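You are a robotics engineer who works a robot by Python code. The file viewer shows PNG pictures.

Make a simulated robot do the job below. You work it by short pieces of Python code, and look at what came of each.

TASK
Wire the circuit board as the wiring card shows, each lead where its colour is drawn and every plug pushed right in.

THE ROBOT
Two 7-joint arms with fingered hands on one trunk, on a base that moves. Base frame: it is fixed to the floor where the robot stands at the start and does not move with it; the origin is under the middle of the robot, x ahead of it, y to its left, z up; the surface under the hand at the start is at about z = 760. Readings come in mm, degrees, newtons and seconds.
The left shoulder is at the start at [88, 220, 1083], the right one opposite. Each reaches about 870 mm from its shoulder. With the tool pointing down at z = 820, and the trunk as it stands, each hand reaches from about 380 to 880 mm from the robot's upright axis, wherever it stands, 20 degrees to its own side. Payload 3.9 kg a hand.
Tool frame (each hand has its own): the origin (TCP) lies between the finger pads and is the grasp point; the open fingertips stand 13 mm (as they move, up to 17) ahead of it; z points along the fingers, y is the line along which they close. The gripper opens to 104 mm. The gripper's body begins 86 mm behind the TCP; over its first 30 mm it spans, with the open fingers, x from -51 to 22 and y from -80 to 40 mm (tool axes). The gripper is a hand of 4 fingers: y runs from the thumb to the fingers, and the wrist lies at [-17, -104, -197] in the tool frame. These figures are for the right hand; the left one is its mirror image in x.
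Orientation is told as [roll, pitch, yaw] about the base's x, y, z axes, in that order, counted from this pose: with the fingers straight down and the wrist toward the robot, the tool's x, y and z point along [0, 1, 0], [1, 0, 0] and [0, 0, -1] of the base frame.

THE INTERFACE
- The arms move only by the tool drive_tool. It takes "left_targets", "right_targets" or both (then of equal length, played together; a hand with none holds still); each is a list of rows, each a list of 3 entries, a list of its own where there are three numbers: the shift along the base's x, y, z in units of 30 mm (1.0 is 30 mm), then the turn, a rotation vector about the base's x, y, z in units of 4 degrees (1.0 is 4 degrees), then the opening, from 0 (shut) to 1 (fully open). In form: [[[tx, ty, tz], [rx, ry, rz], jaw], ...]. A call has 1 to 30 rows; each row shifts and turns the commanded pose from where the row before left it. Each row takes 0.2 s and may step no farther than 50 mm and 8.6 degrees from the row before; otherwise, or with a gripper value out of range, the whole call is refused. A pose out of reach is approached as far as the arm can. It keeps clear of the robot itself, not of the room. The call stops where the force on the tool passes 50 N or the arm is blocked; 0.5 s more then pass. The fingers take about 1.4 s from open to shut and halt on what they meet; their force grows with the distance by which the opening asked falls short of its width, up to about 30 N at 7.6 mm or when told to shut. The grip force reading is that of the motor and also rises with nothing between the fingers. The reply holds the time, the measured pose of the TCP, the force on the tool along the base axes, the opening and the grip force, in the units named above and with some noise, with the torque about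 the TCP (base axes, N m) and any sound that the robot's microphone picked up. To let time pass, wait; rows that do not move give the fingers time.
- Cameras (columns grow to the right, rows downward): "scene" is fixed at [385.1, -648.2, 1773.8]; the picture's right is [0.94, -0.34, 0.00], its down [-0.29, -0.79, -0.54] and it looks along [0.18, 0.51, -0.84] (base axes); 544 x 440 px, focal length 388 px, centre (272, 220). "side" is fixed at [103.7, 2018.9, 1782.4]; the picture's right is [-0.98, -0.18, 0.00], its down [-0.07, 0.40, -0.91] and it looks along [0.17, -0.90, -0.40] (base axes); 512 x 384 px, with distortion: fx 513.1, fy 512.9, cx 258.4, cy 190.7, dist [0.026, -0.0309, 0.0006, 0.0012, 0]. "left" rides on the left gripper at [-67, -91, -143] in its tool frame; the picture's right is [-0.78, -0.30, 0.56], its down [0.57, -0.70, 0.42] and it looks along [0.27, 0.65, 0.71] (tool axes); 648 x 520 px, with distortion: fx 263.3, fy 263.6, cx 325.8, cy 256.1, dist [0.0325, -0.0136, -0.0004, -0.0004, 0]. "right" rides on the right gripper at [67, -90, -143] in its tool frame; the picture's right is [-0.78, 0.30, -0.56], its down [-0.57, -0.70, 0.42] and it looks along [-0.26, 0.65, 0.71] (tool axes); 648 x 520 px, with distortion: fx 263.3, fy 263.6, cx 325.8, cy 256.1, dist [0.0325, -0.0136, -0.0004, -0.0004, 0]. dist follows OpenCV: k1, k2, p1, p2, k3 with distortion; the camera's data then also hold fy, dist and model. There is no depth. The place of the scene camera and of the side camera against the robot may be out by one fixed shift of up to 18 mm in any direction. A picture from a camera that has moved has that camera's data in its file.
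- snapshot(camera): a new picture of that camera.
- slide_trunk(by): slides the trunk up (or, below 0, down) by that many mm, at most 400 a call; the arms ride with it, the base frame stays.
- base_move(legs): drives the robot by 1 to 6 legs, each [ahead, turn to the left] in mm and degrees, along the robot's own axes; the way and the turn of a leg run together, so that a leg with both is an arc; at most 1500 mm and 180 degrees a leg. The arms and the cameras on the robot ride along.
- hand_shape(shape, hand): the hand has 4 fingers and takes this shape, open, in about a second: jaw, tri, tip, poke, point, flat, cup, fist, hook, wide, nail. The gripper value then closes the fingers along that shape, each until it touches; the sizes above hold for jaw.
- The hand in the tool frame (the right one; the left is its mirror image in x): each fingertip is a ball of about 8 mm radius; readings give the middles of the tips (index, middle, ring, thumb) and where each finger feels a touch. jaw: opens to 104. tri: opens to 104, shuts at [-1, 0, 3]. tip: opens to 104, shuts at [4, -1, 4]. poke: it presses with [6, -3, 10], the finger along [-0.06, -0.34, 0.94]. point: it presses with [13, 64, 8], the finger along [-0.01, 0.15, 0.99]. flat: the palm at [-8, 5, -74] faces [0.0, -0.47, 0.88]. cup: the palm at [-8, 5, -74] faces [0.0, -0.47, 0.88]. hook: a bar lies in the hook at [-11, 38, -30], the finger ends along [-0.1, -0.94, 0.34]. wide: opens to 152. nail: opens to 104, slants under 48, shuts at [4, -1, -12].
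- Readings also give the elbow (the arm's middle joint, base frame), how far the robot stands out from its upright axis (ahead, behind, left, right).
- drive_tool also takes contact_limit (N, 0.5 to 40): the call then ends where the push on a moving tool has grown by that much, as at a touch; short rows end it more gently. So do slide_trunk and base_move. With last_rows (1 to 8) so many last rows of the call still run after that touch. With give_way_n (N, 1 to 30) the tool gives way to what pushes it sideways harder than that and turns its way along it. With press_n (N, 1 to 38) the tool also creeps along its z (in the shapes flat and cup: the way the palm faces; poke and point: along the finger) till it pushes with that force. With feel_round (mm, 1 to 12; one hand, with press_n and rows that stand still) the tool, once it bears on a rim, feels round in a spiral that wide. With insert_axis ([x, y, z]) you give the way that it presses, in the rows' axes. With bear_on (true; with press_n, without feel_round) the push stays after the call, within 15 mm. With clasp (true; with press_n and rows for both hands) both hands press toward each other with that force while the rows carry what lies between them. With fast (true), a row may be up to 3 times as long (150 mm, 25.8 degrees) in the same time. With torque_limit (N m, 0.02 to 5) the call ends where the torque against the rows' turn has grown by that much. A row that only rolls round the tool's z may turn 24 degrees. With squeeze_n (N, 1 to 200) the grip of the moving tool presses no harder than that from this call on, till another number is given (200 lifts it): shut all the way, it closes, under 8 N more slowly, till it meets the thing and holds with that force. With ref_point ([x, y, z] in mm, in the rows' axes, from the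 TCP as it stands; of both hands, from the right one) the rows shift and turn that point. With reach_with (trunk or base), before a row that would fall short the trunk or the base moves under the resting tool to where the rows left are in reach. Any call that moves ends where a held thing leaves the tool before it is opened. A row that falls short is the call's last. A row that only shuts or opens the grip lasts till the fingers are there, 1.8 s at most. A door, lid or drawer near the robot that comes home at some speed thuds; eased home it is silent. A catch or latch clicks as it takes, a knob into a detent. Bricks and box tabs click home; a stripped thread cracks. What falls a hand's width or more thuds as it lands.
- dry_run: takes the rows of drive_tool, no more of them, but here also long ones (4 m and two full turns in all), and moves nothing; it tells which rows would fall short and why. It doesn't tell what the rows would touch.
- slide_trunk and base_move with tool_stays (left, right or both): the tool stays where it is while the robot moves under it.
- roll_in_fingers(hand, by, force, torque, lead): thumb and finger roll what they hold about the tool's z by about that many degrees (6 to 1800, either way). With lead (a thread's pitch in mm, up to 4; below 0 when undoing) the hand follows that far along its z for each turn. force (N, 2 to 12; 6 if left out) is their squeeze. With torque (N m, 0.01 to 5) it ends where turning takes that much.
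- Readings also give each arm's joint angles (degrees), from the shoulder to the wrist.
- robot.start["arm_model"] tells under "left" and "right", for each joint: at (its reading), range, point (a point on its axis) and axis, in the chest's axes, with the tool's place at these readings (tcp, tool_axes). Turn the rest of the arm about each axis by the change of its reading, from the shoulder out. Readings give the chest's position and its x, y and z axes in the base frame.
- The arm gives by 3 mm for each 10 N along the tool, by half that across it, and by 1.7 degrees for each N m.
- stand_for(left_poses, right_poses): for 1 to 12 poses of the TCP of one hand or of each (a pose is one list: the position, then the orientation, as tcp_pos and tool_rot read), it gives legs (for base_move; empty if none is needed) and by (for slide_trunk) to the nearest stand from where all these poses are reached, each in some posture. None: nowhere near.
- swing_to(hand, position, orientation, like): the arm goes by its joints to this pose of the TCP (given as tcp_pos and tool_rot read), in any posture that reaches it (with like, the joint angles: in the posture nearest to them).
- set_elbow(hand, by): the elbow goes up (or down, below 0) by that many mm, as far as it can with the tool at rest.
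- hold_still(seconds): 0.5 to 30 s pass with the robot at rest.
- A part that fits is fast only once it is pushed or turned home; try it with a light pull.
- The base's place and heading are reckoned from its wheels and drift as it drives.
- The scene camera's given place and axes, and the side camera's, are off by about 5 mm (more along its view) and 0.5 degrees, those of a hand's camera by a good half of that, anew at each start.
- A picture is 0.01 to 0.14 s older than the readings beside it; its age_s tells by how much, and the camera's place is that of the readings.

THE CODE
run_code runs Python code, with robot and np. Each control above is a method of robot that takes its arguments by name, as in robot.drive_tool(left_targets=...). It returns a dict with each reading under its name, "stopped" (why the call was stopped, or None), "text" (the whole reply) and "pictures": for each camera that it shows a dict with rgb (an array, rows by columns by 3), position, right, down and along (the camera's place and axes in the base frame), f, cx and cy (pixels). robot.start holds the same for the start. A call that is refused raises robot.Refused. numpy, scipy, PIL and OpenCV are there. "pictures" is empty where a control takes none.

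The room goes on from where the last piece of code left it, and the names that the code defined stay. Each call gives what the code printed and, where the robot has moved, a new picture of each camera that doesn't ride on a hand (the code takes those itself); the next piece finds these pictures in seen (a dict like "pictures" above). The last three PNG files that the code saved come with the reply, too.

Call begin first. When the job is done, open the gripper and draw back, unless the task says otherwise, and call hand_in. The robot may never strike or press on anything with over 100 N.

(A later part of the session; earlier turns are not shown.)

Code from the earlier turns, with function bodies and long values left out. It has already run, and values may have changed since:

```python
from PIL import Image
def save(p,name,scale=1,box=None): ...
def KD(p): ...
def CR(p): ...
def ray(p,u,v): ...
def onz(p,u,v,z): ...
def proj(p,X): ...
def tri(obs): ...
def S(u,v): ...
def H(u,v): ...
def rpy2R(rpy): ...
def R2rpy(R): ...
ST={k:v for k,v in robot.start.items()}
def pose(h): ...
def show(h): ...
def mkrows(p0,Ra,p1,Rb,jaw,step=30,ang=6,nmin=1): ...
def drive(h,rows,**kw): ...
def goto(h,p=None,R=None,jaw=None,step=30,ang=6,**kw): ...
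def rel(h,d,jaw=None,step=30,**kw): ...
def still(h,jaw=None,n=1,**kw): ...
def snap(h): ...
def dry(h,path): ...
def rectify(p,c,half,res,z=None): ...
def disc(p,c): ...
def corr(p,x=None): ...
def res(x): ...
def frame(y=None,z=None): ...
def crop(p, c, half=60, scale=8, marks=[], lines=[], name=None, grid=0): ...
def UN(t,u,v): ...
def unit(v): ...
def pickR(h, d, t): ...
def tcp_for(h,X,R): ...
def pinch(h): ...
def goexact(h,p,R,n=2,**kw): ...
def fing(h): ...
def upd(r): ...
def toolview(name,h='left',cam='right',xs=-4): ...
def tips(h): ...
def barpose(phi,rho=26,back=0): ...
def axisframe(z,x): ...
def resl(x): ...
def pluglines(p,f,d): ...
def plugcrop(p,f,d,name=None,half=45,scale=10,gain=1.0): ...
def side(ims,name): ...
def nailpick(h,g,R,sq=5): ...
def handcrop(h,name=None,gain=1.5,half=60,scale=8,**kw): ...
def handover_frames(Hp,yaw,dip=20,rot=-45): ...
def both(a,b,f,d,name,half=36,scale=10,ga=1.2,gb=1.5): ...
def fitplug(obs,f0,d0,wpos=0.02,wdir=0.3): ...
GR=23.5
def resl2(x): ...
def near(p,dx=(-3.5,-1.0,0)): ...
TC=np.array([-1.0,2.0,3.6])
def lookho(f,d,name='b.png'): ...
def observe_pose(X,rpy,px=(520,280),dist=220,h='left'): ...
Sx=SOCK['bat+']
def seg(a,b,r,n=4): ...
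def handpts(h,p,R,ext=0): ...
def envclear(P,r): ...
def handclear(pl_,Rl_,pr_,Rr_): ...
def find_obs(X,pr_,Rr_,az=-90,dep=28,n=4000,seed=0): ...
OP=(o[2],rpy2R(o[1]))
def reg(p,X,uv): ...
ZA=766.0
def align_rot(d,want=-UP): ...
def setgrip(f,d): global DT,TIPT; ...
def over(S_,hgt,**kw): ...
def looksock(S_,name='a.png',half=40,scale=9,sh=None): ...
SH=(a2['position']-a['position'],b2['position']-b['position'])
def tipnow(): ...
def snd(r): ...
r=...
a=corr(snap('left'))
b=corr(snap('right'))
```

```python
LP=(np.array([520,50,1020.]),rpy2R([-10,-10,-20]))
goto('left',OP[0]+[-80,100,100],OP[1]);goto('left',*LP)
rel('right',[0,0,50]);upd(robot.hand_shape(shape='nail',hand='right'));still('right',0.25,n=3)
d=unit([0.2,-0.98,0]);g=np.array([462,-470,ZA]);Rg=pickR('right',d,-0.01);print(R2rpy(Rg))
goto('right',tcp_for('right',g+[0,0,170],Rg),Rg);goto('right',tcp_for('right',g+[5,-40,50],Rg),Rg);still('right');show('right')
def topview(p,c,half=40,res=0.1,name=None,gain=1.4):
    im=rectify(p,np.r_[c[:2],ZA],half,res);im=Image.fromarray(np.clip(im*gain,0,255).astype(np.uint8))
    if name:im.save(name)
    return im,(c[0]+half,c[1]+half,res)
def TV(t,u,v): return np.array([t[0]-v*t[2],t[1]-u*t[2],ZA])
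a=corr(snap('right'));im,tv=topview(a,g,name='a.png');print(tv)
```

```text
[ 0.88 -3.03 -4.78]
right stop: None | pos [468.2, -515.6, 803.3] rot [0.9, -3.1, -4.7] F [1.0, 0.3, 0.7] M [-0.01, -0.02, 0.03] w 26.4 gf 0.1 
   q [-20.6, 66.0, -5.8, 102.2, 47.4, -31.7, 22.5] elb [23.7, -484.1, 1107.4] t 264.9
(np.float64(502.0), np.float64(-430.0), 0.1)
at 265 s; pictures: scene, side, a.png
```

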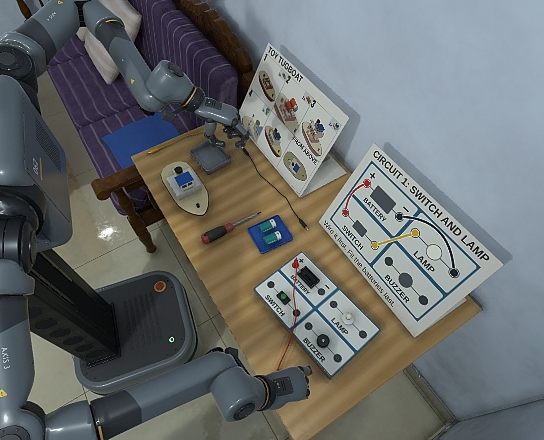

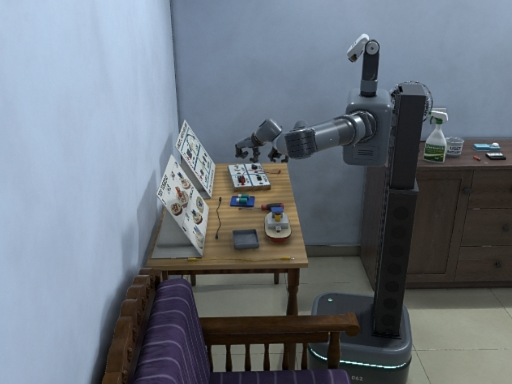

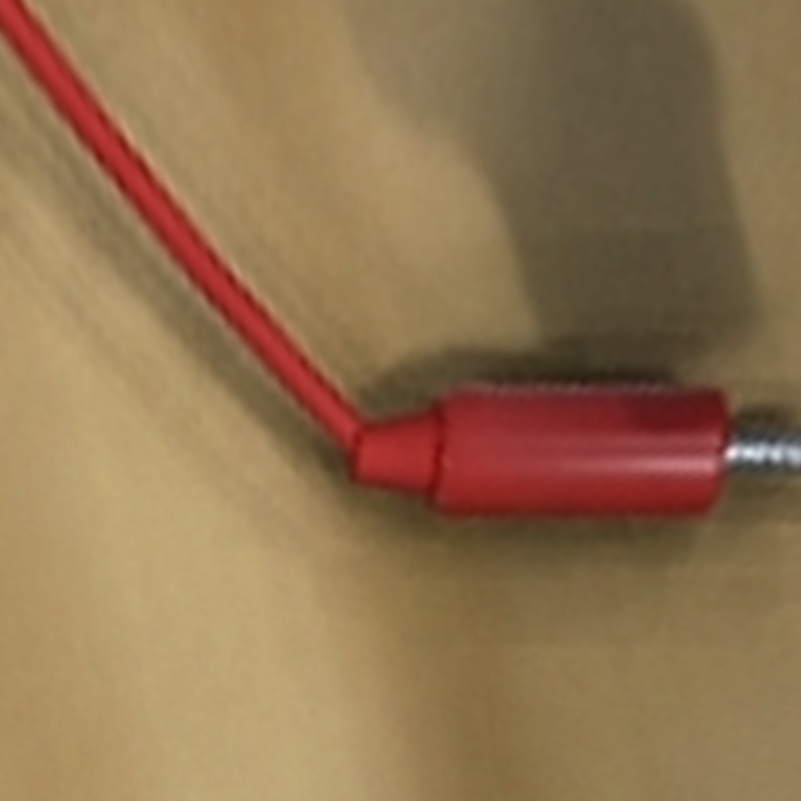

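```python
f=TV(tv,724,452);bk=TV(tv,440,453);d=unit(f-bk);g=(f+bk)/2;Rg=pickR('right',d,-0.01)
def azd(az): return np.array([np.cos(np.radians(az)),np.sin(np.radians(az)),0])
G2=np.array([415,-185,ZA]);R2=pickR('right',azd(25),-0.01);Rm=pickR('right',azd(-35),-0.01)
print(dry('right',[(tcp_for('right',g+[0,0,30],Rg),Rg),(tcp_for('right',[440,-330,830],Rm),Rm),(tcp_for('right',G2+[0,0,40],R2),R2),(tcp_for('right',G2,R2),R2)])['text'].split('\n')[0])
Rl=pickR('left',azd(25),-0.01);print(dry('left',[(tcp_for('left',G2+[0,0,100],Rl),Rl),(tcp_for('left',G2,Rl),Rl)])['text'].split('\n')[0])
goexact('right',tcp_for('right',g+[0,0,25],Rg),Rg)
nailpick('right',g,Rg);handcrop('right','a.png');
```

```text
every row is in reach
every row is in reach
right stop: None | pos [456.5, -491.3, 756.3] rot [0.7, -3.0, -16.1] F [-0.4, -1.0, 2.9] M [0.03, 0.08, 0.0] w 26.4 gf 0.1 
   q [-19.9, 49.7, -6.5, 100.7, 23.0, -37.8, 37.1] elb [8.6, -437.8, 1040.9] t 269.6
  tips [9.0, 19.8, -11.4] [-0.5, -21.3, -14.1] touch [None, None, None, [3.3, -24.3, -5.1]] world [None, None, None, [433.8, -481.4, 760.2]]
right stop: None | pos [457.3, -491.6, 755.5] rot [0.8, -2.9, -16.1] F [-0.2, -1.0, 2.3] M [0.01, 0.03, 0.07] w 6.5 gf 5.6 
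   q [-19.9, 49.7, -6.5, 100.6, 22.9, -37.7, 37.1] elb [8.6, -437.8, 1040.9] t 272.1
  tips [7.6, 7.5, -12.7] [0.1, -15.3, -13.6] touch [[5.8, 1.9, -11.9], None, None, [3.8, -10.8, -10.0]] world [[460.1, -486.5, 767.6], None, None, [447.5, -485.0, 765.0]]
right stop: None | pos [457.5, -491.0, 771.0] rot [0.7, -3.0, -16.1] F [-0.7, 0.0, -0.8] M [0.01, -0.03, 0.01] w 5.7 gf 4.8 
   q [-21.0, 51.1, -5.1, 103.3, 24.1, -39.4, 37.4] elb [2.8, -443.9, 1048.3] t 272.9
  tips [7.6, 7.5, -12.7] [0.1, -15.3, -13.6] touch [[6.7, 2.0, -12.4], None, None, [2.0, -9.0, -11.7]] world [[460.6, -485.1, 783.6], None, None, [448.8, -486.6, 782.2]]
at 273 s; pictures: scene, side, a.png
```

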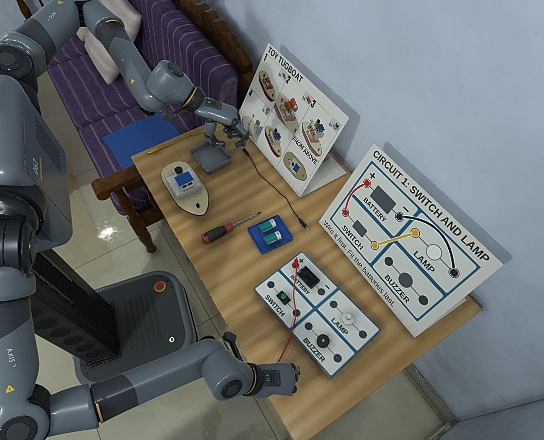

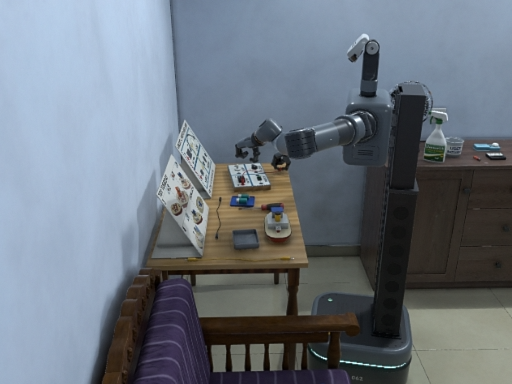

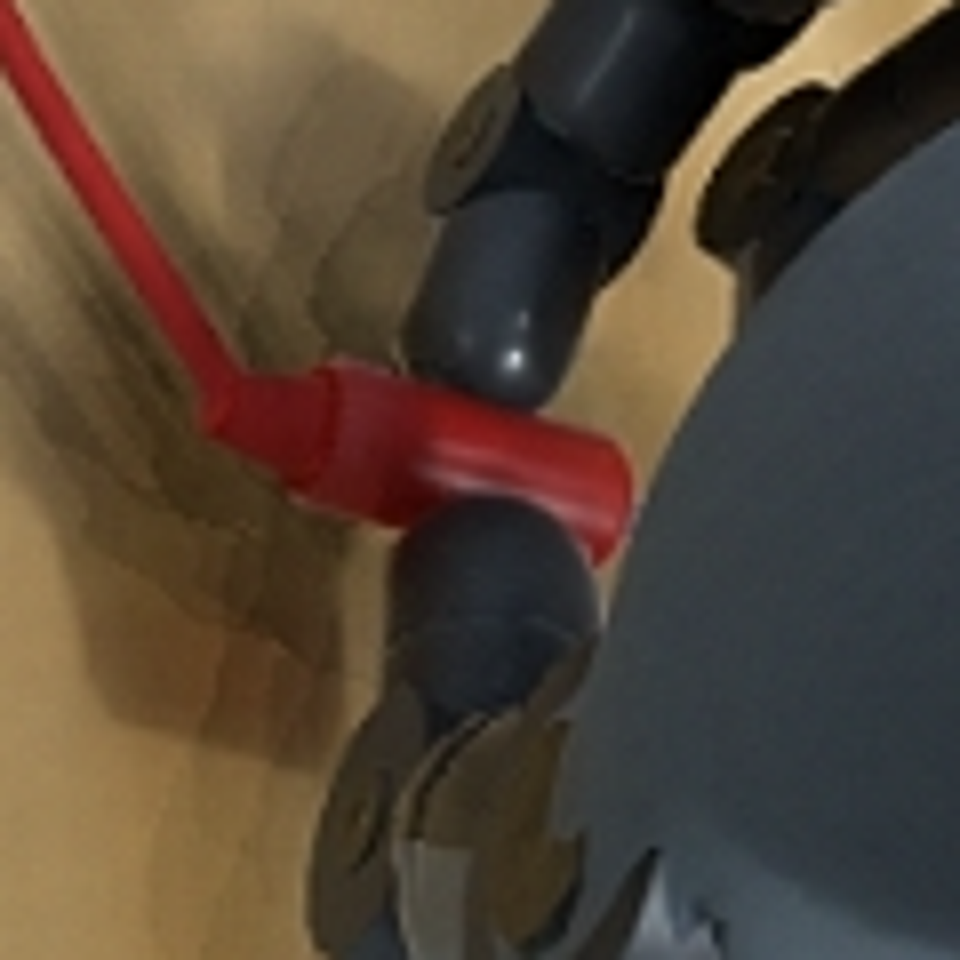

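```python
G2=np.array([410,-200,ZA])
for az in (-170,-190,-210):
    R2=pickR('right',azd(az),-0.01);Rm=pickR('right',azd((az-90)/2),-0.01)
    print(az,'R',dry('right',[(tcp_for('right',[430,-350,820],Rm),Rm),(tcp_for('right',G2+[0,0,40],R2),R2),(tcp_for('right',G2,R2),R2)])['text'].split('\n')[0][:230])
    Rl=pickR('left',azd(az),-0.01);Rm=rpy2R([0,0,40]);print(az,'L',dry('left',[([450,-100,950],Rm),(tcp_for('left',G2+[0,0,100],Rl),Rl),(tcp_for('left',G2,Rl),Rl)])['text'].split('\n')[0][:230])
```

```text
-170 R every row is in reach
-170 L left hand would fall short: row 2, 3 (row 2: joint 6, 7 at its end (1 is at the shoulder); short by 78.0 mm and 41.0 degrees; no clear posture reaches the last pose from here; it does with the tool turned by [-27.0, -13.0, 0.0] de
-190 R right hand would fall short: row 2, 3 (row 2: the arm would meet the robot's body; short by 31.0 mm and 10.0 degrees; another posture of the arm reaches the last pose; with reach_with the robot looks for a place from which the row
-190 L left hand would fall short: row 2, 3 (row 2: joint 6, 7 at its end (1 is at the shoulder); short by 48.0 mm and 19.0 degrees; no clear posture reaches the last pose from here; it does with the tool turned by [-30.0, -3.0, 0.0] deg
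-210 R right hand would fall short: row 2, 3 (row 2: the arm would meet the robot's body; short by 65.0 mm and 25.0 degrees; another posture of the arm reaches the last pose; with reach_with the robot looks for a place from which the row
-210 L left hand would fall short: row 2, 3 (row 2: the arm would meet the robot's body; short by 29.0 mm and 7.0 degrees; no clear posture reaches the last pose from here; it does with the tool turned by [-29.0, 7.0, 0.0] degrees about
at 273 s; pictures: scene, side
```

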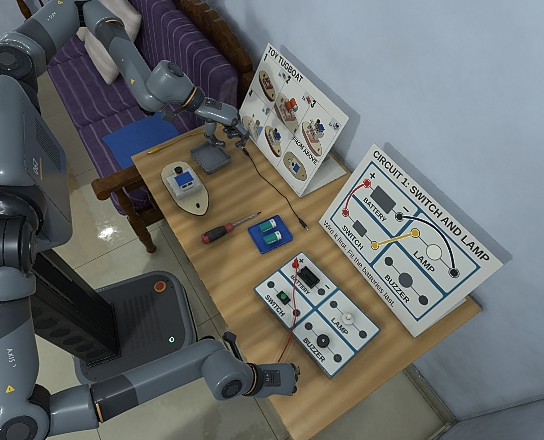

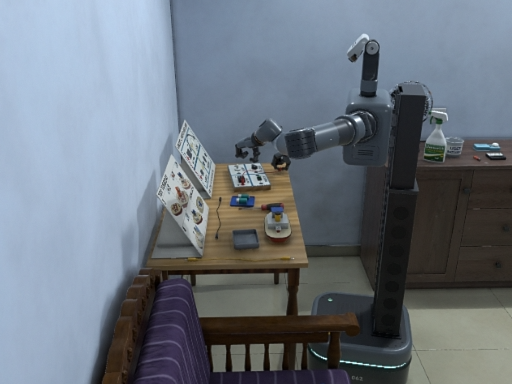

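```python
def laydown(h,G,R):
    goto(h,tcp_for(h,G+[0,0,25],R),R,step=15,ang=5)
    goto(h,tcp_for(h,G+[0,0,6],R),R,step=6)
    rel(h,[0,0,-7],step=1.5,contact_limit=1.5);show(h);fing(h)
    still(h,0.25,n=3);rel(h,[0,0,40],step=8)
G2=np.array([405,-205,ZA]);R2=pickR('right',azd(-168),-0.01);Rm=pickR('right',azd(-130),-0.01)
goto('right',tcp_for('right',[430,-350,815],Rm),Rm,step=15,ang=5);fing('right')
laydown('right',G2,R2)
rel('right',[0,0,70]);R3=rpy2R([0,0,0])
goto('right',[440,-260,900],R3);still('right');show('right')
a=corr(snap('right'));save(a,'b.png',2);im,tv=topview(a,G2,name='a.png');print(tv)
```

```text
tips [7.6, 7.5, -12.7] [0.1, -15.3, -13.6] touch [[6.0, 1.2, -12.5], None, None, [2.2, -8.7, -12.2]] world [[433.1, -351.6, 817.2], None, None, [424.5, -345.5, 816.3]]
STOPPED: stopped in row 5 (right hand): the force on the tool changed by as much as was asked; the commanded pose now lies on the row's line, as far along as the tool got
right stop: stopped in row 5 (right hand): the force on the tool changed by as much as was asked; the commanded pose now lies on the row's line, as far along as the tool got | pos [397.7, -207.2, 755.6] rot [0.9, -2.6, -94.6] F [-0.5, 1.2, 1.1] M [0.02, 0.03, -0.03] w 6.2 gf 4.9 
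   q [-6.7, -1.3, -29.0, 96.1, -40.0, -109.5, 114.9] elb [61.3, -201.1, 935.7] t 280.5
  tips [7.6, 7.5, -12.7] [0.1, -15.3, -13.6] touch [[5.8, 1.6, -12.1], None, None, [4.2, -8.9, -12.3]] world [[403.2, -208.7, 767.8], None, None, [402.5, -198.1, 767.5]]
right stop: None | pos [439.7, -260.9, 899.3] rot [0.0, -0.2, 0.0] F [0.3, 1.0, -1.1] M [0.01, 0.06, 0.0] w 26.5 gf 0.1 
   q [-15.1, 35.6, -12.9, 137.9, 13.1, -77.2, 30.6] elb [21.0, -384.7, 987.3] t 288.6
(np.float64(445.0), np.float64(-165.0), 0.1)
at 289 s; pictures: scene, side, b.png, a.png
```

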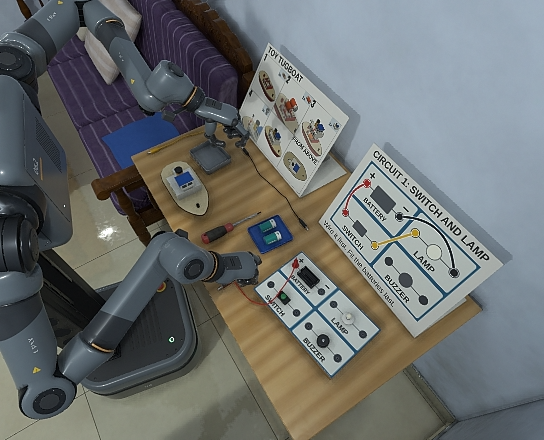

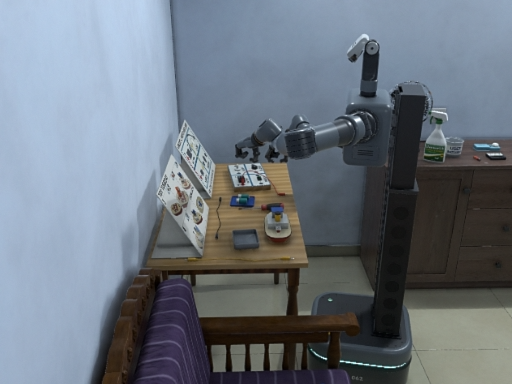

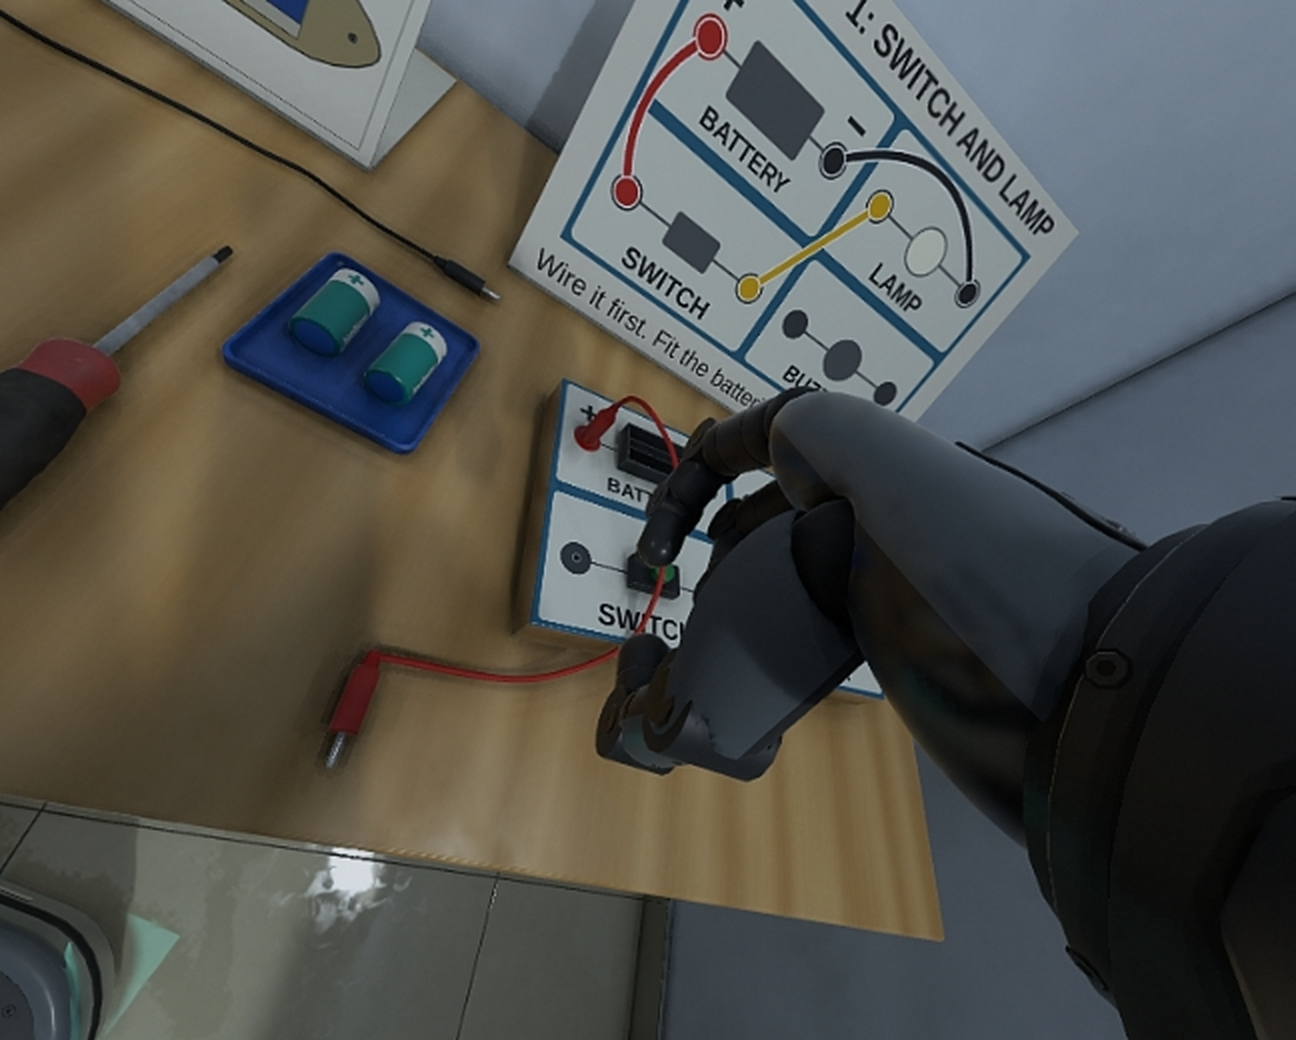

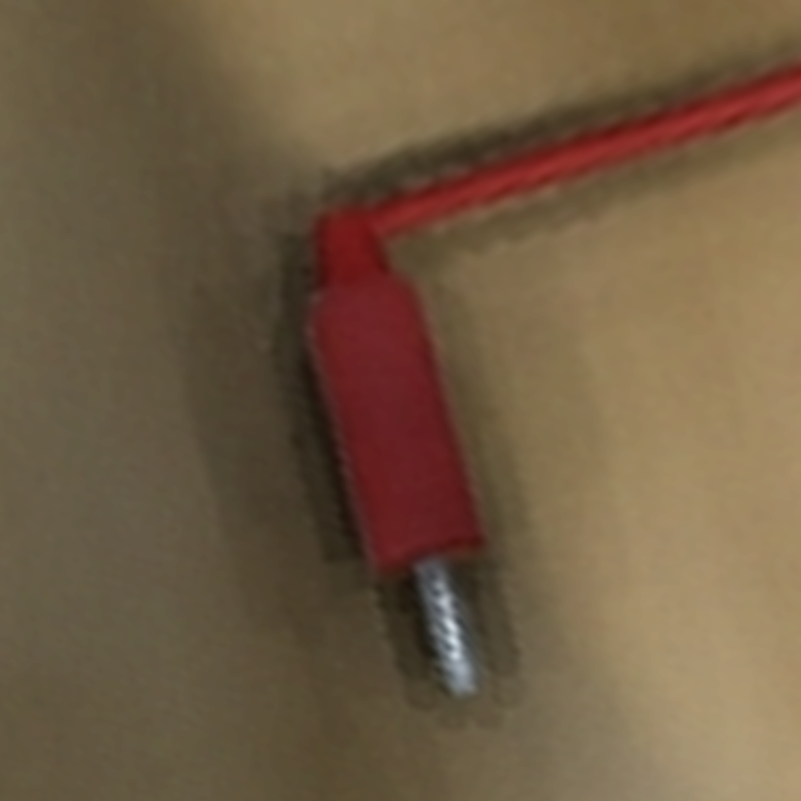

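```python
f=TV(tv,430,560);bk=TV(tv,362,285);d=unit(f-bk);g=f-12*d;Rg=pickR('right',d,0.01);print(R2rpy(Rg))
G2=np.array([425,-150,ZA]);R2=pickR('right',azd(95),0.01)
tx=dry('right',[(tcp_for('right',g+[0,0,60],Rg),Rg),(tcp_for('right',g,Rg),Rg),(tcp_for('right',G2+[0,0,30],R2),R2),(tcp_for('right',G2,R2),R2)])['text'].split('\n')[0];print(tx)
if tx.startswith('every'):
    goto('right',tcp_for('right',g+[0,0,70],Rg),Rg);goexact('right',tcp_for('right',g+[0,0,14],Rg),Rg,step=12);show('right')
    a,im,t=handcrop('right');print(plugcrop(a,f,d,'a.png',gain=1.5,half=50,scale=8)[1])
```

```text
[ 0.9  -3.02 87.57]
every row is in reach
right stop: None | pos [404.2, -204.6, 767.8] rot [0.5, -3.1, 87.8] F [0.7, 0.0, 0.0] M [0.01, 0.03, 0.0] w 26.5 gf 0.0 
   q [-0.5, 50.8, -23.7, 112.8, 80.6, -66.6, -63.9] elb [92.6, -441.9, 1033.1] t 294.0
(258, 252, 8)
at 294 s; pictures: scene, side, a.png
```

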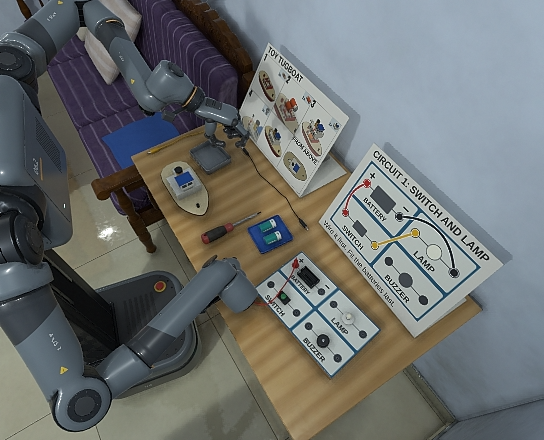

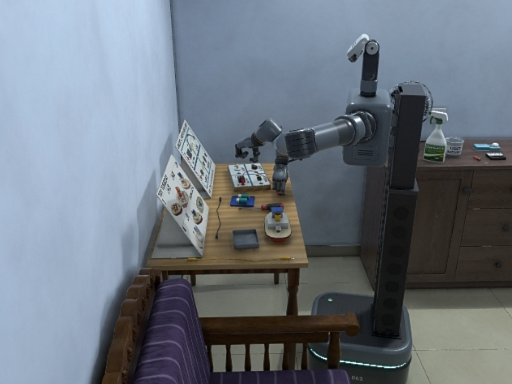

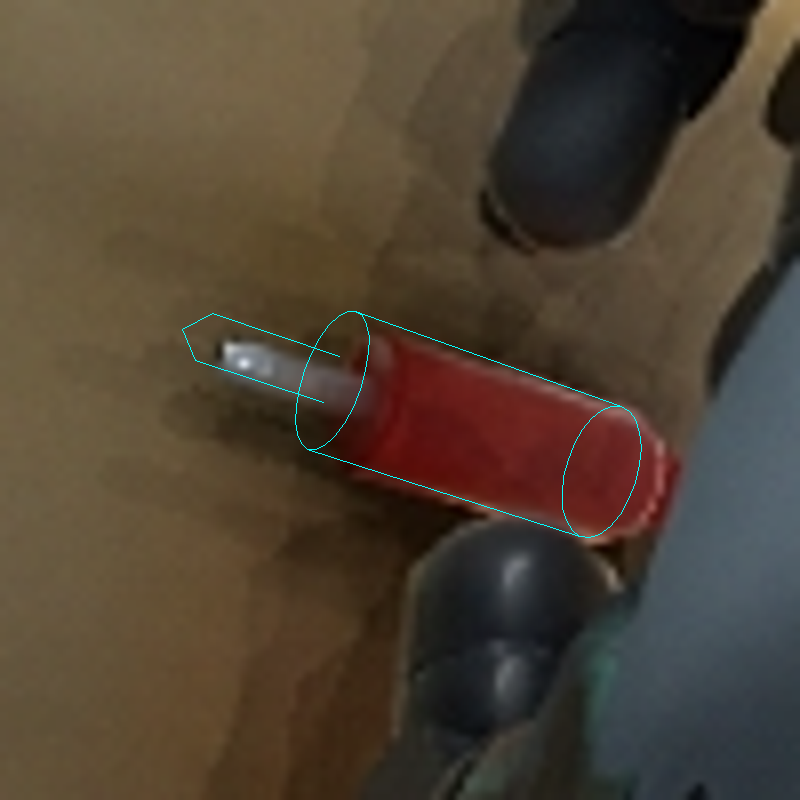

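```python
t=(258,252,8);f=onz(a,*UN(t,368,403),ZA);bk=onz(a,*UN(t,630,478),ZA);d=unit(f-bk);print(f,d,np.linalg.norm(f-bk));g=f-12*d;Rg=pickR('right',d,0.01)
r=nailpick('right',g,Rg)
if not r['stopped']:
    laydown('right',G2,R2)
    rel('right',[0,-30,80]);RP=(np.array([470,-480,1000.]),rpy2R([45,0,0]));goto('right',*RP)
    Rl=pickR('left',azd(95),-0.01)
    goto('left',tcp_for('left',G2+[0,30,130],Rl),Rl,jaw=0.25);goexact('left',tcp_for('left',G2+[0,30,28],Rl),Rl);still('left');show('left')
    a=corr(snap('left'));im,tv=topview(a,G2,name='a.png');print(tv)
```

```text
[ 392.79 -208.08  766.  ] [-0.96 -0.28  0.  ] 27.634570735454115
right stop: None | pos [409.1, -203.3, 756.3] rot [0.9, -2.9, 90.3] F [1.1, -1.5, 2.8] M [-0.07, -0.01, 0.02] w 25.3 gf 0.1 
   q [1.9, 49.6, -25.6, 109.3, 81.3, -68.0, -66.9] elb [107.2, -436.3, 1028.6] t 296.7
  tips [8.8, 20.1, -12.0] [1.0, -20.5, -14.2] touch [None, None, None, [2.6, -23.2, -5.0]] world [None, None, None, [406.7, -226.7, 760.2]]
right stop: None | pos [406.9, -203.2, 755.9] rot [1.0, -3.0, 90.2] F [1.3, -0.2, 2.8] M [-0.05, 0.04, 0.0] w 5.3 gf 5.6 
   q [1.8, 49.6, -25.6, 109.4, 81.3, -67.9, -66.8] elb [105.5, -434.8, 1026.8] t 299.7
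  tips [7.6, 7.3, -11.3] [0.6, -15.8, -14.6] touch [[5.9, 2.1, -12.7], None, None, [3.2, -10.0, -9.8]] world [[401.2, -201.8, 768.8], None, None, [403.9, -213.7, 765.2]]
right stop: None | pos [406.1, -202.5, 769.9] rot [1.1, -3.0, 90.2] F [-0.6, 0.6, -0.7] M [0.01, -0.02, 0.04] w 4.9 gf 4.4 
   q [1.4, 50.8, -24.4, 111.7, 82.0, -68.7, -65.3] elb [104.1, -441.1, 1033.0] t 300.6
  tips [7.6, 7.3, -11.3] [-0.3, -15.0, -13.6] touch [[5.6, 2.5, -12.2], None, None, [2.5, -8.7, -12.2]] world [[400.7, -200.7, 782.3], None, None, [403.9, -211.8, 781.7]]
STOPPED: stopped in row 5 (right hand): the force on the tool changed by as much as was asked; the commanded pose now lies on the row's line, as far along as the tool got
right stop: stopped in row 5 (right hand): the force on the tool changed by as much as was asked; the commanded pose now lies on the row's line, as far along as the tool got | pos [425.4, -154.0, 756.3] rot [0.7, -2.8, -11.3] F [-1.4, 0.2, 0.2] M [0.01, 0.03, -0.02] w 4.8 gf 5.2 
   q [-20.5, 12.8, -32.8, 113.7, -27.4, -60.3, 48.0] elb [-15.2, -265.6, 950.5] t 307.7
  tips [7.5, 7.1, -11.3] [-0.3, -15.0, -13.6] touch [[5.3, 2.3, -12.3], None, None, [3.8, -9.6, -12.2]] world [[428.1, -149.3, 768.8], None, None, [416.1, -148.4, 768.1]]
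left stop: None | pos [425.0, -114.8, 782.4] rot [-1.0, -2.7, 21.1] F [-0.4, 0.1, 0.6] M [0.01, -0.02, -0.03] w 27.0 gf 0.1 
   q [59.4, 9.3, -100.2, 93.8, 23.3, -95.7, 131.5] elb [327.9, 196.5, 1074.9] t 319.1
(np.float64(465.0), np.float64(-110.0), 0.1)
at 319 s; pictures: scene, side, a.png
```

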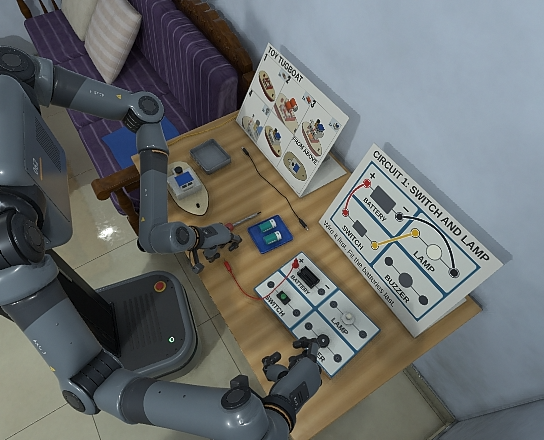

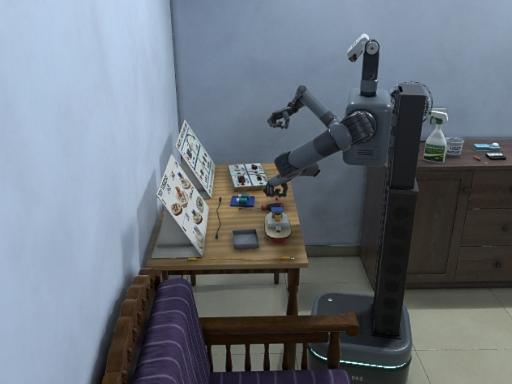

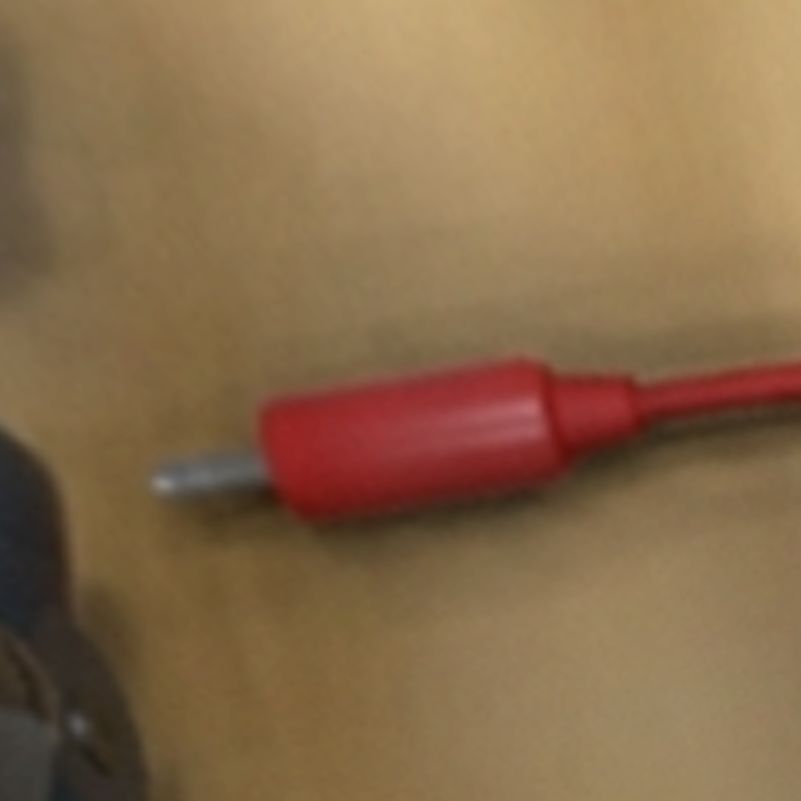

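```python
f=TV(tv,285,461);bk=TV(tv,555,420);d=unit(f-bk);g=f-7*d;Rl=pickR('left',d,-0.01)
goexact('left',tcp_for('left',g+[0,0,20],Rl),Rl)
r=nailpick('left',g,Rl)
a,im0,t=handcrop('left','a.png')
def to_handover(Hp,yaw=-15,dip=20,rot=-45):
    dd,Rl,Rr=handover_frames(Hp,yaw,dip,rot)
    dd=unit(Rl@np.array([0.934,0.355,-0.04]));Rr=axisframe(dd,Rr[:,0])
    goto('right',Hp-dd*220,Rr);show('right')
    upd(robot.hand_shape(shape='tri',hand='right'));still('right',0.3,n=3)
    rel('left',[0,0,70],step=15)
    r=goto('left',tcp_for('left',Hp,Rl),Rl,step=15,ang=4);show('left');fing('left')
    if r['stopped']:return
    f=pinch('left')+7*dd+Rl@[0,-2,1]
    goto('right',Hp-dd*100,Rr,step=25);goexact('right',f-dd*(GR+30)-Rr@TC,Rr,step=12);still('right');show('right')
    return (f,dd)+lookho(f,dd)
if not r['stopped']: f,d,a,b,t1,t2=to_handover(np.array([475,-200,960.]))
```

```text
left stop: None | pos [418.5, -141.3, 755.6] rot [-1.2, -3.3, 24.6] F [-2.6, 0.6, 3.7] M [-0.05, 0.1, 0.01] w 26.9 gf 0.0 
   q [57.7, 1.3, -101.5, 83.1, 24.3, -95.0, 134.1] elb [312.7, 164.5, 1059.6] t 323.6
  tips [-9.1, 20.3, -11.4] [0.1, -21.9, -14.2] touch [None, None, None, [-3.5, -23.6, -5.3]] world [None, None, None, [398.2, -154.3, 759.6]]
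left stop: None | pos [418.8, -141.0, 755.1] rot [-1.0, -3.3, 24.5] F [-0.6, -0.2, 2.5] M [-0.04, 0.04, 0.01] w 6.5 gf 5.0 
   q [57.7, 1.2, -101.5, 83.0, 24.3, -95.0, 134.1] elb [311.7, 161.5, 1057.2] t 326.3
  tips [-8.4, 7.1, -11.9] [-0.3, -15.3, -13.6] touch [[-6.6, 2.7, -12.3], None, None, [-1.8, -11.3, -9.7]] world [[423.3, -146.0, 767.6], None, None, [408.7, -147.4, 764.2]]
left stop: None | pos [420.3, -139.7, 768.9] rot [-0.9, -3.5, 24.6] F [-0.9, 0.8, -1.3] M [-0.01, -0.03, 0.01] w 6.0 gf 5.2 
   q [58.3, 2.1, -100.1, 85.4, 24.4, -96.9, 133.5] elb [314.0, 162.6, 1064.0] t 327.2
  tips [-8.4, 7.1, -11.9] [-0.3, -15.3, -13.6] touch [[-6.1, 1.5, -11.9], None, None, [-2.9, -9.4, -12.3]] world [[423.5, -144.8, 781.0], None, None, [412.2, -146.4, 780.6]]
right stop: None | pos [405.0, -397.8, 1025.1] rot [66.0, -44.1, -2.4] F [-0.9, 0.3, -0.7] M [0.03, 0.0, -0.01] w 27.7 gf 0.0 
   q [-3.8, 10.9, 56.7, 107.1, 113.4, -94.2, -22.8] elb [65.0, -302.0, 943.3] t 329.2
left stop: None | pos [474.8, -200.6, 947.9] rot [-20.2, 3.0, 1.6] F [0.4, -0.7, 0.1] M [0.02, 0.01, 0.02] w 5.7 gf 5.3 
   q [67.1, 18.9, -80.7, 105.4, 28.8, -77.6, 113.3] elb [358.1, 231.8, 1126.3] t 336.3
  tips [-8.0, 8.0, -11.3] [-0.1, -13.9, -14.1] touch [[-6.0, 2.4, -11.3], None, None, [-2.1, -8.1, -13.7]] world [[477.9, -202.2, 960.4], None, None, [467.3, -198.0, 961.9]]
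right stop: None | pos [453.9, -247.1, 973.9] rot [65.4, -43.7, -2.2] F [0.3, -0.4, -0.2] M [0.0, 0.01, -0.01] w 31.4 gf 0.1 
   q [-18.3, 12.6, 24.5, 116.5, 114.1, -64.6, -36.7] elb [3.4, -293.9, 952.3] t 339.8
(288, 249, 7) (244, 269, 7)
at 340 s; pictures: scene, side, a.png, b.png
```

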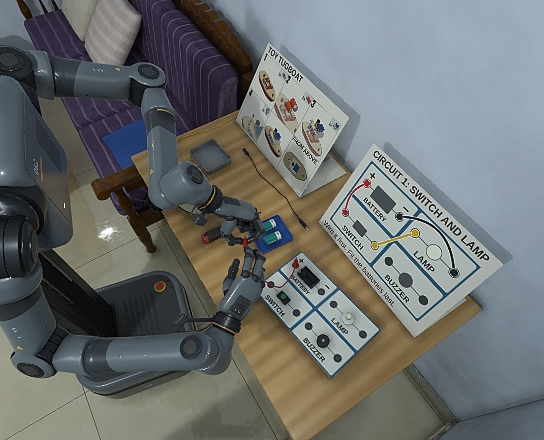

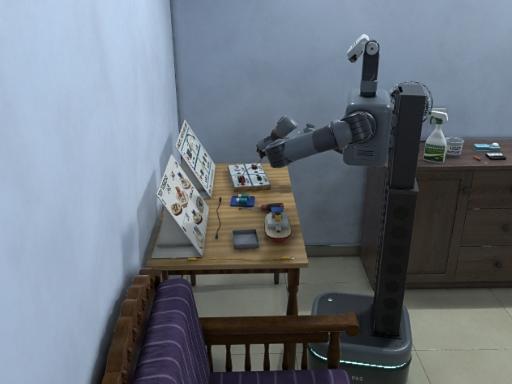

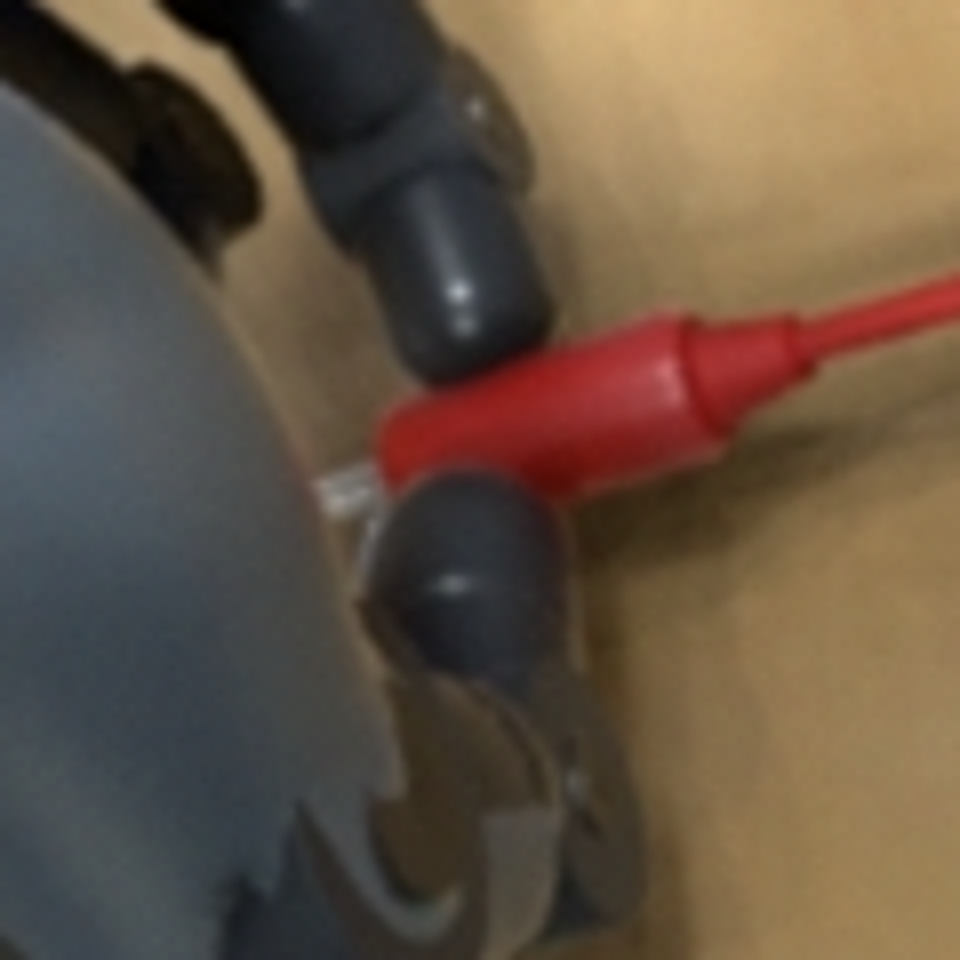

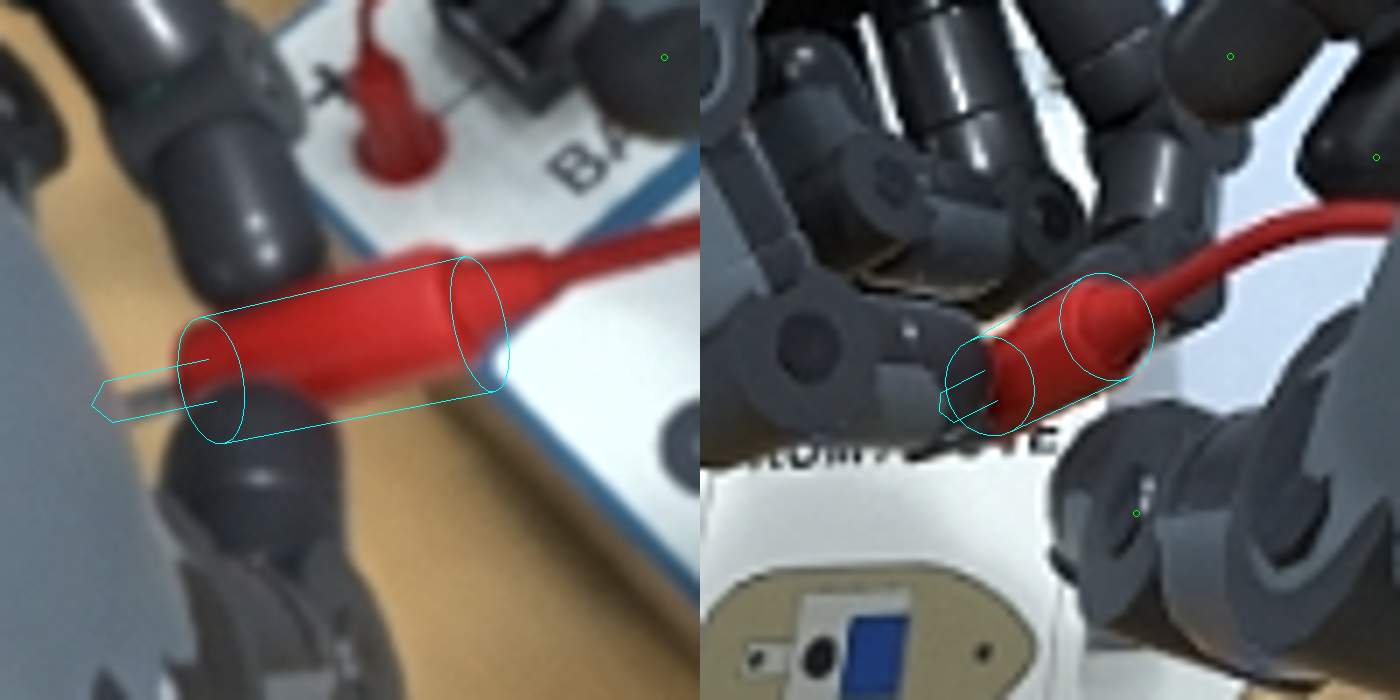

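```python
obs=[(a,'back',UN(t1,460,310)),(a,'front',UN(t1,203,373)),(b,'back',UN(t2,411,323)),(b,'axis',UN(t2,296,383))]
f,d=fitplug(obs,f,d,wdir=5);tp,R=pose('right');print(R.T@(f-tp),R.T@d)
def advance(f,d):
    tp,R=pose('right');R=axisframe(d,R[:,0])
    goexact('right',f-d*(GR+22)-R@TC,R,step=5,jaw=0.27)
    r=goto('right',f-d*GR-R@TC,R,step=5,contact_limit=3)
    if not r['stopped']: goexact('right',f-d*GR-R@TC,R,n=1)
    show('right');fing('right');fing('left');tp,R=pose('right');print('front in tool',R.T@(f-tp))
    lp,lR=pose('left');print([R.T@(lp+lR@np.array(ST['left_fingertips'][i])-tp) for i in(0,3)])
    return lookho(f,d)
a,b,t1,t2=advance(f,d)
```

```text
res [ 0.2 -0.1  0.1 -0.2  0.1 -0.1 -0.1  0.1 -0.  -0.1]
[-0.49  3.28 59.11] [ 0.   -0.02  1.  ]
right stop: None | pos [465.0, -217.9, 966.0] rot [64.1, -43.4, -0.4] F [-0.8, 0.4, -0.6] M [0.02, -0.02, -0.02] w 25.8 gf 0.1 
   q [-17.4, 11.7, 20.2, 116.9, 110.6, -62.3, -37.1] elb [4.0, -288.3, 950.7] t 343.4
  tips [8.7, 22.4, 4.4] [0.6, -23.0, 3.8] touch None world []
  tips [-7.7, 7.8, -10.7] [0.0, -13.5, -14.3] touch [[-6.4, 2.8, -9.9], None, None, [-3.1, -6.9, -13.5]] world [[480.2, -202.1, 960.6], None, None, [470.5, -198.0, 963.4]]
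front in tool [-1.34  2.14 26.91]
[array([-8.73, 11.6 , 21.08]), array([ 9.14, -2.78, 20.98])]
(286, 247, 7) (265, 257, 7)
at 343 s; pictures: scene, side, b.png
```

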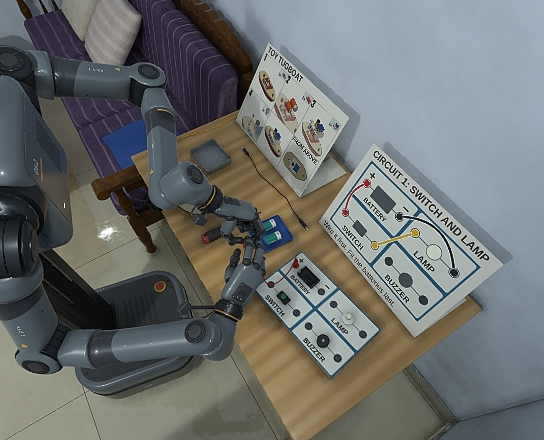

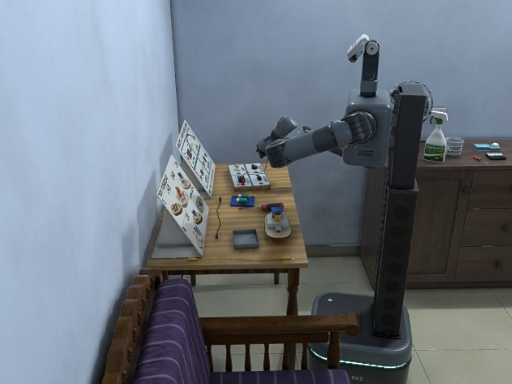

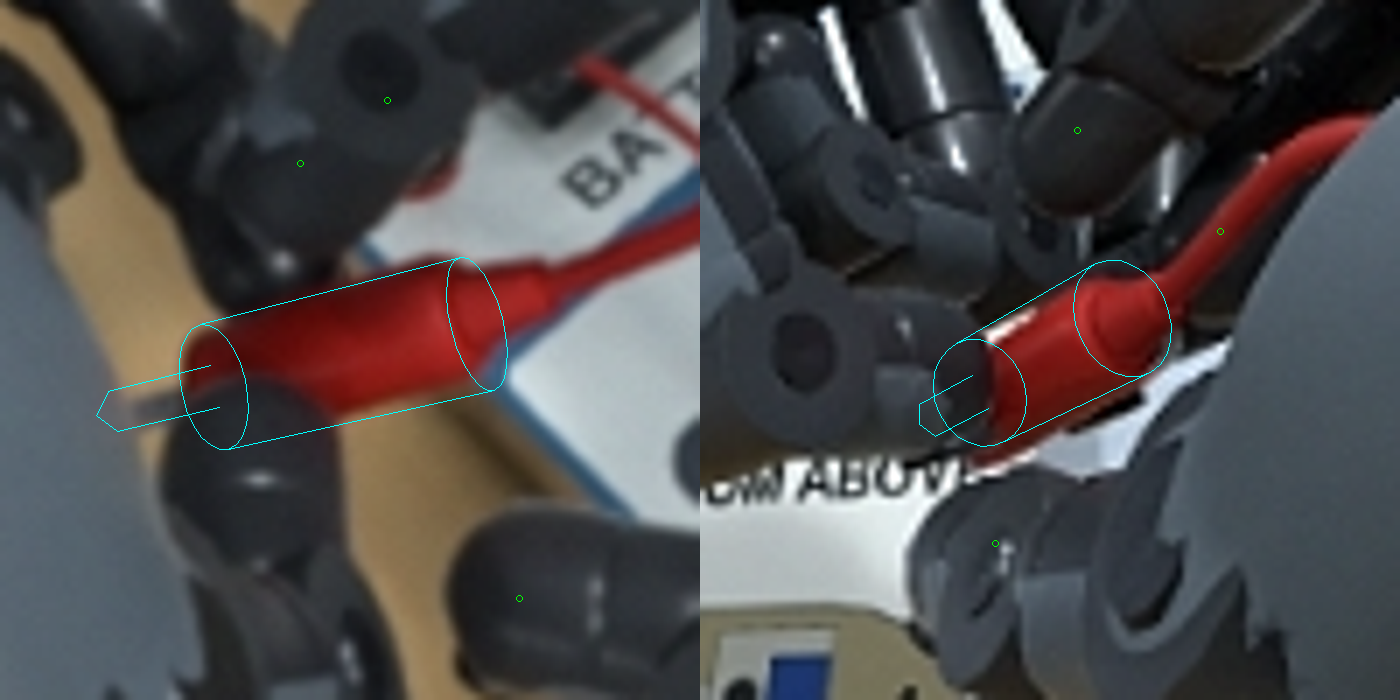

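```python
def take(d):
    still('right',0.0,n=8,squeeze_n=7);show('right');T=ST['right_touch'];print(ST['right_fingertips'],T)
    if not(T and T[0] and T[1] and T[3]): print('NOT three touches');return False
    still('right',0.0,n=2,squeeze_n=10)
    still('left',0.25,n=3);lp,lR=pose('left')
    goto('left',lp+d*25-lR[:,2]*5,step=8);goto('left',lp+d*60-lR[:,2]*20,step=15)
    still('right',0.0,n=3,squeeze_n=16);show('right');print(ST['right_fingertips'],ST['right_touch']);return True
rel('right',d*1.2);ok=take(d);a,b,t1,t2=lookho(f,d)
```

```text
right stop: None | pos [465.3, -217.6, 965.1] rot [64.1, -43.4, -0.4] F [-0.7, -1.6, 0.9] M [-0.01, 0.01, -0.01] w 1.9 gf 5.2 
   q [-17.4, 11.7, 20.2, 116.8, 110.6, -62.3, -37.1] elb [4.0, -288.3, 950.7] t 346.8
[[7.1, 8.0, 4.5], [-11.0, 8.4, 3.6], [-30.0, -6.5, -61.9], [-0.2, -11.1, 3.4]] [[2.6, 4.4, 4.0], [-5.4, 5.0, 4.4], None, [-1.0, -4.8, 2.5]]
right stop: None | pos [465.9, -217.4, 965.4] rot [64.1, -43.4, -0.4] F [0.2, 0.1, -0.3] M [-0.04, 0.01, -0.01] w 0.6 gf 11.5 
   q [-17.4, 11.6, 20.1, 116.7, 110.5, -62.3, -37.3] elb [2.6, -291.3, 949.4] t 351.8
[[7.7, 6.8, 5.1], [-11.0, 8.4, 3.6], [-30.4, -4.7, -65.3], [-0.3, -9.7, 3.3]] [[3.1, 4.0, 3.9], [-6.5, 4.4, 4.7], None, [-1.2, -4.6, 2.7]]
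(391, 239, 7) (265, 257, 7)
at 352 s; pictures: scene, side, b.png
```

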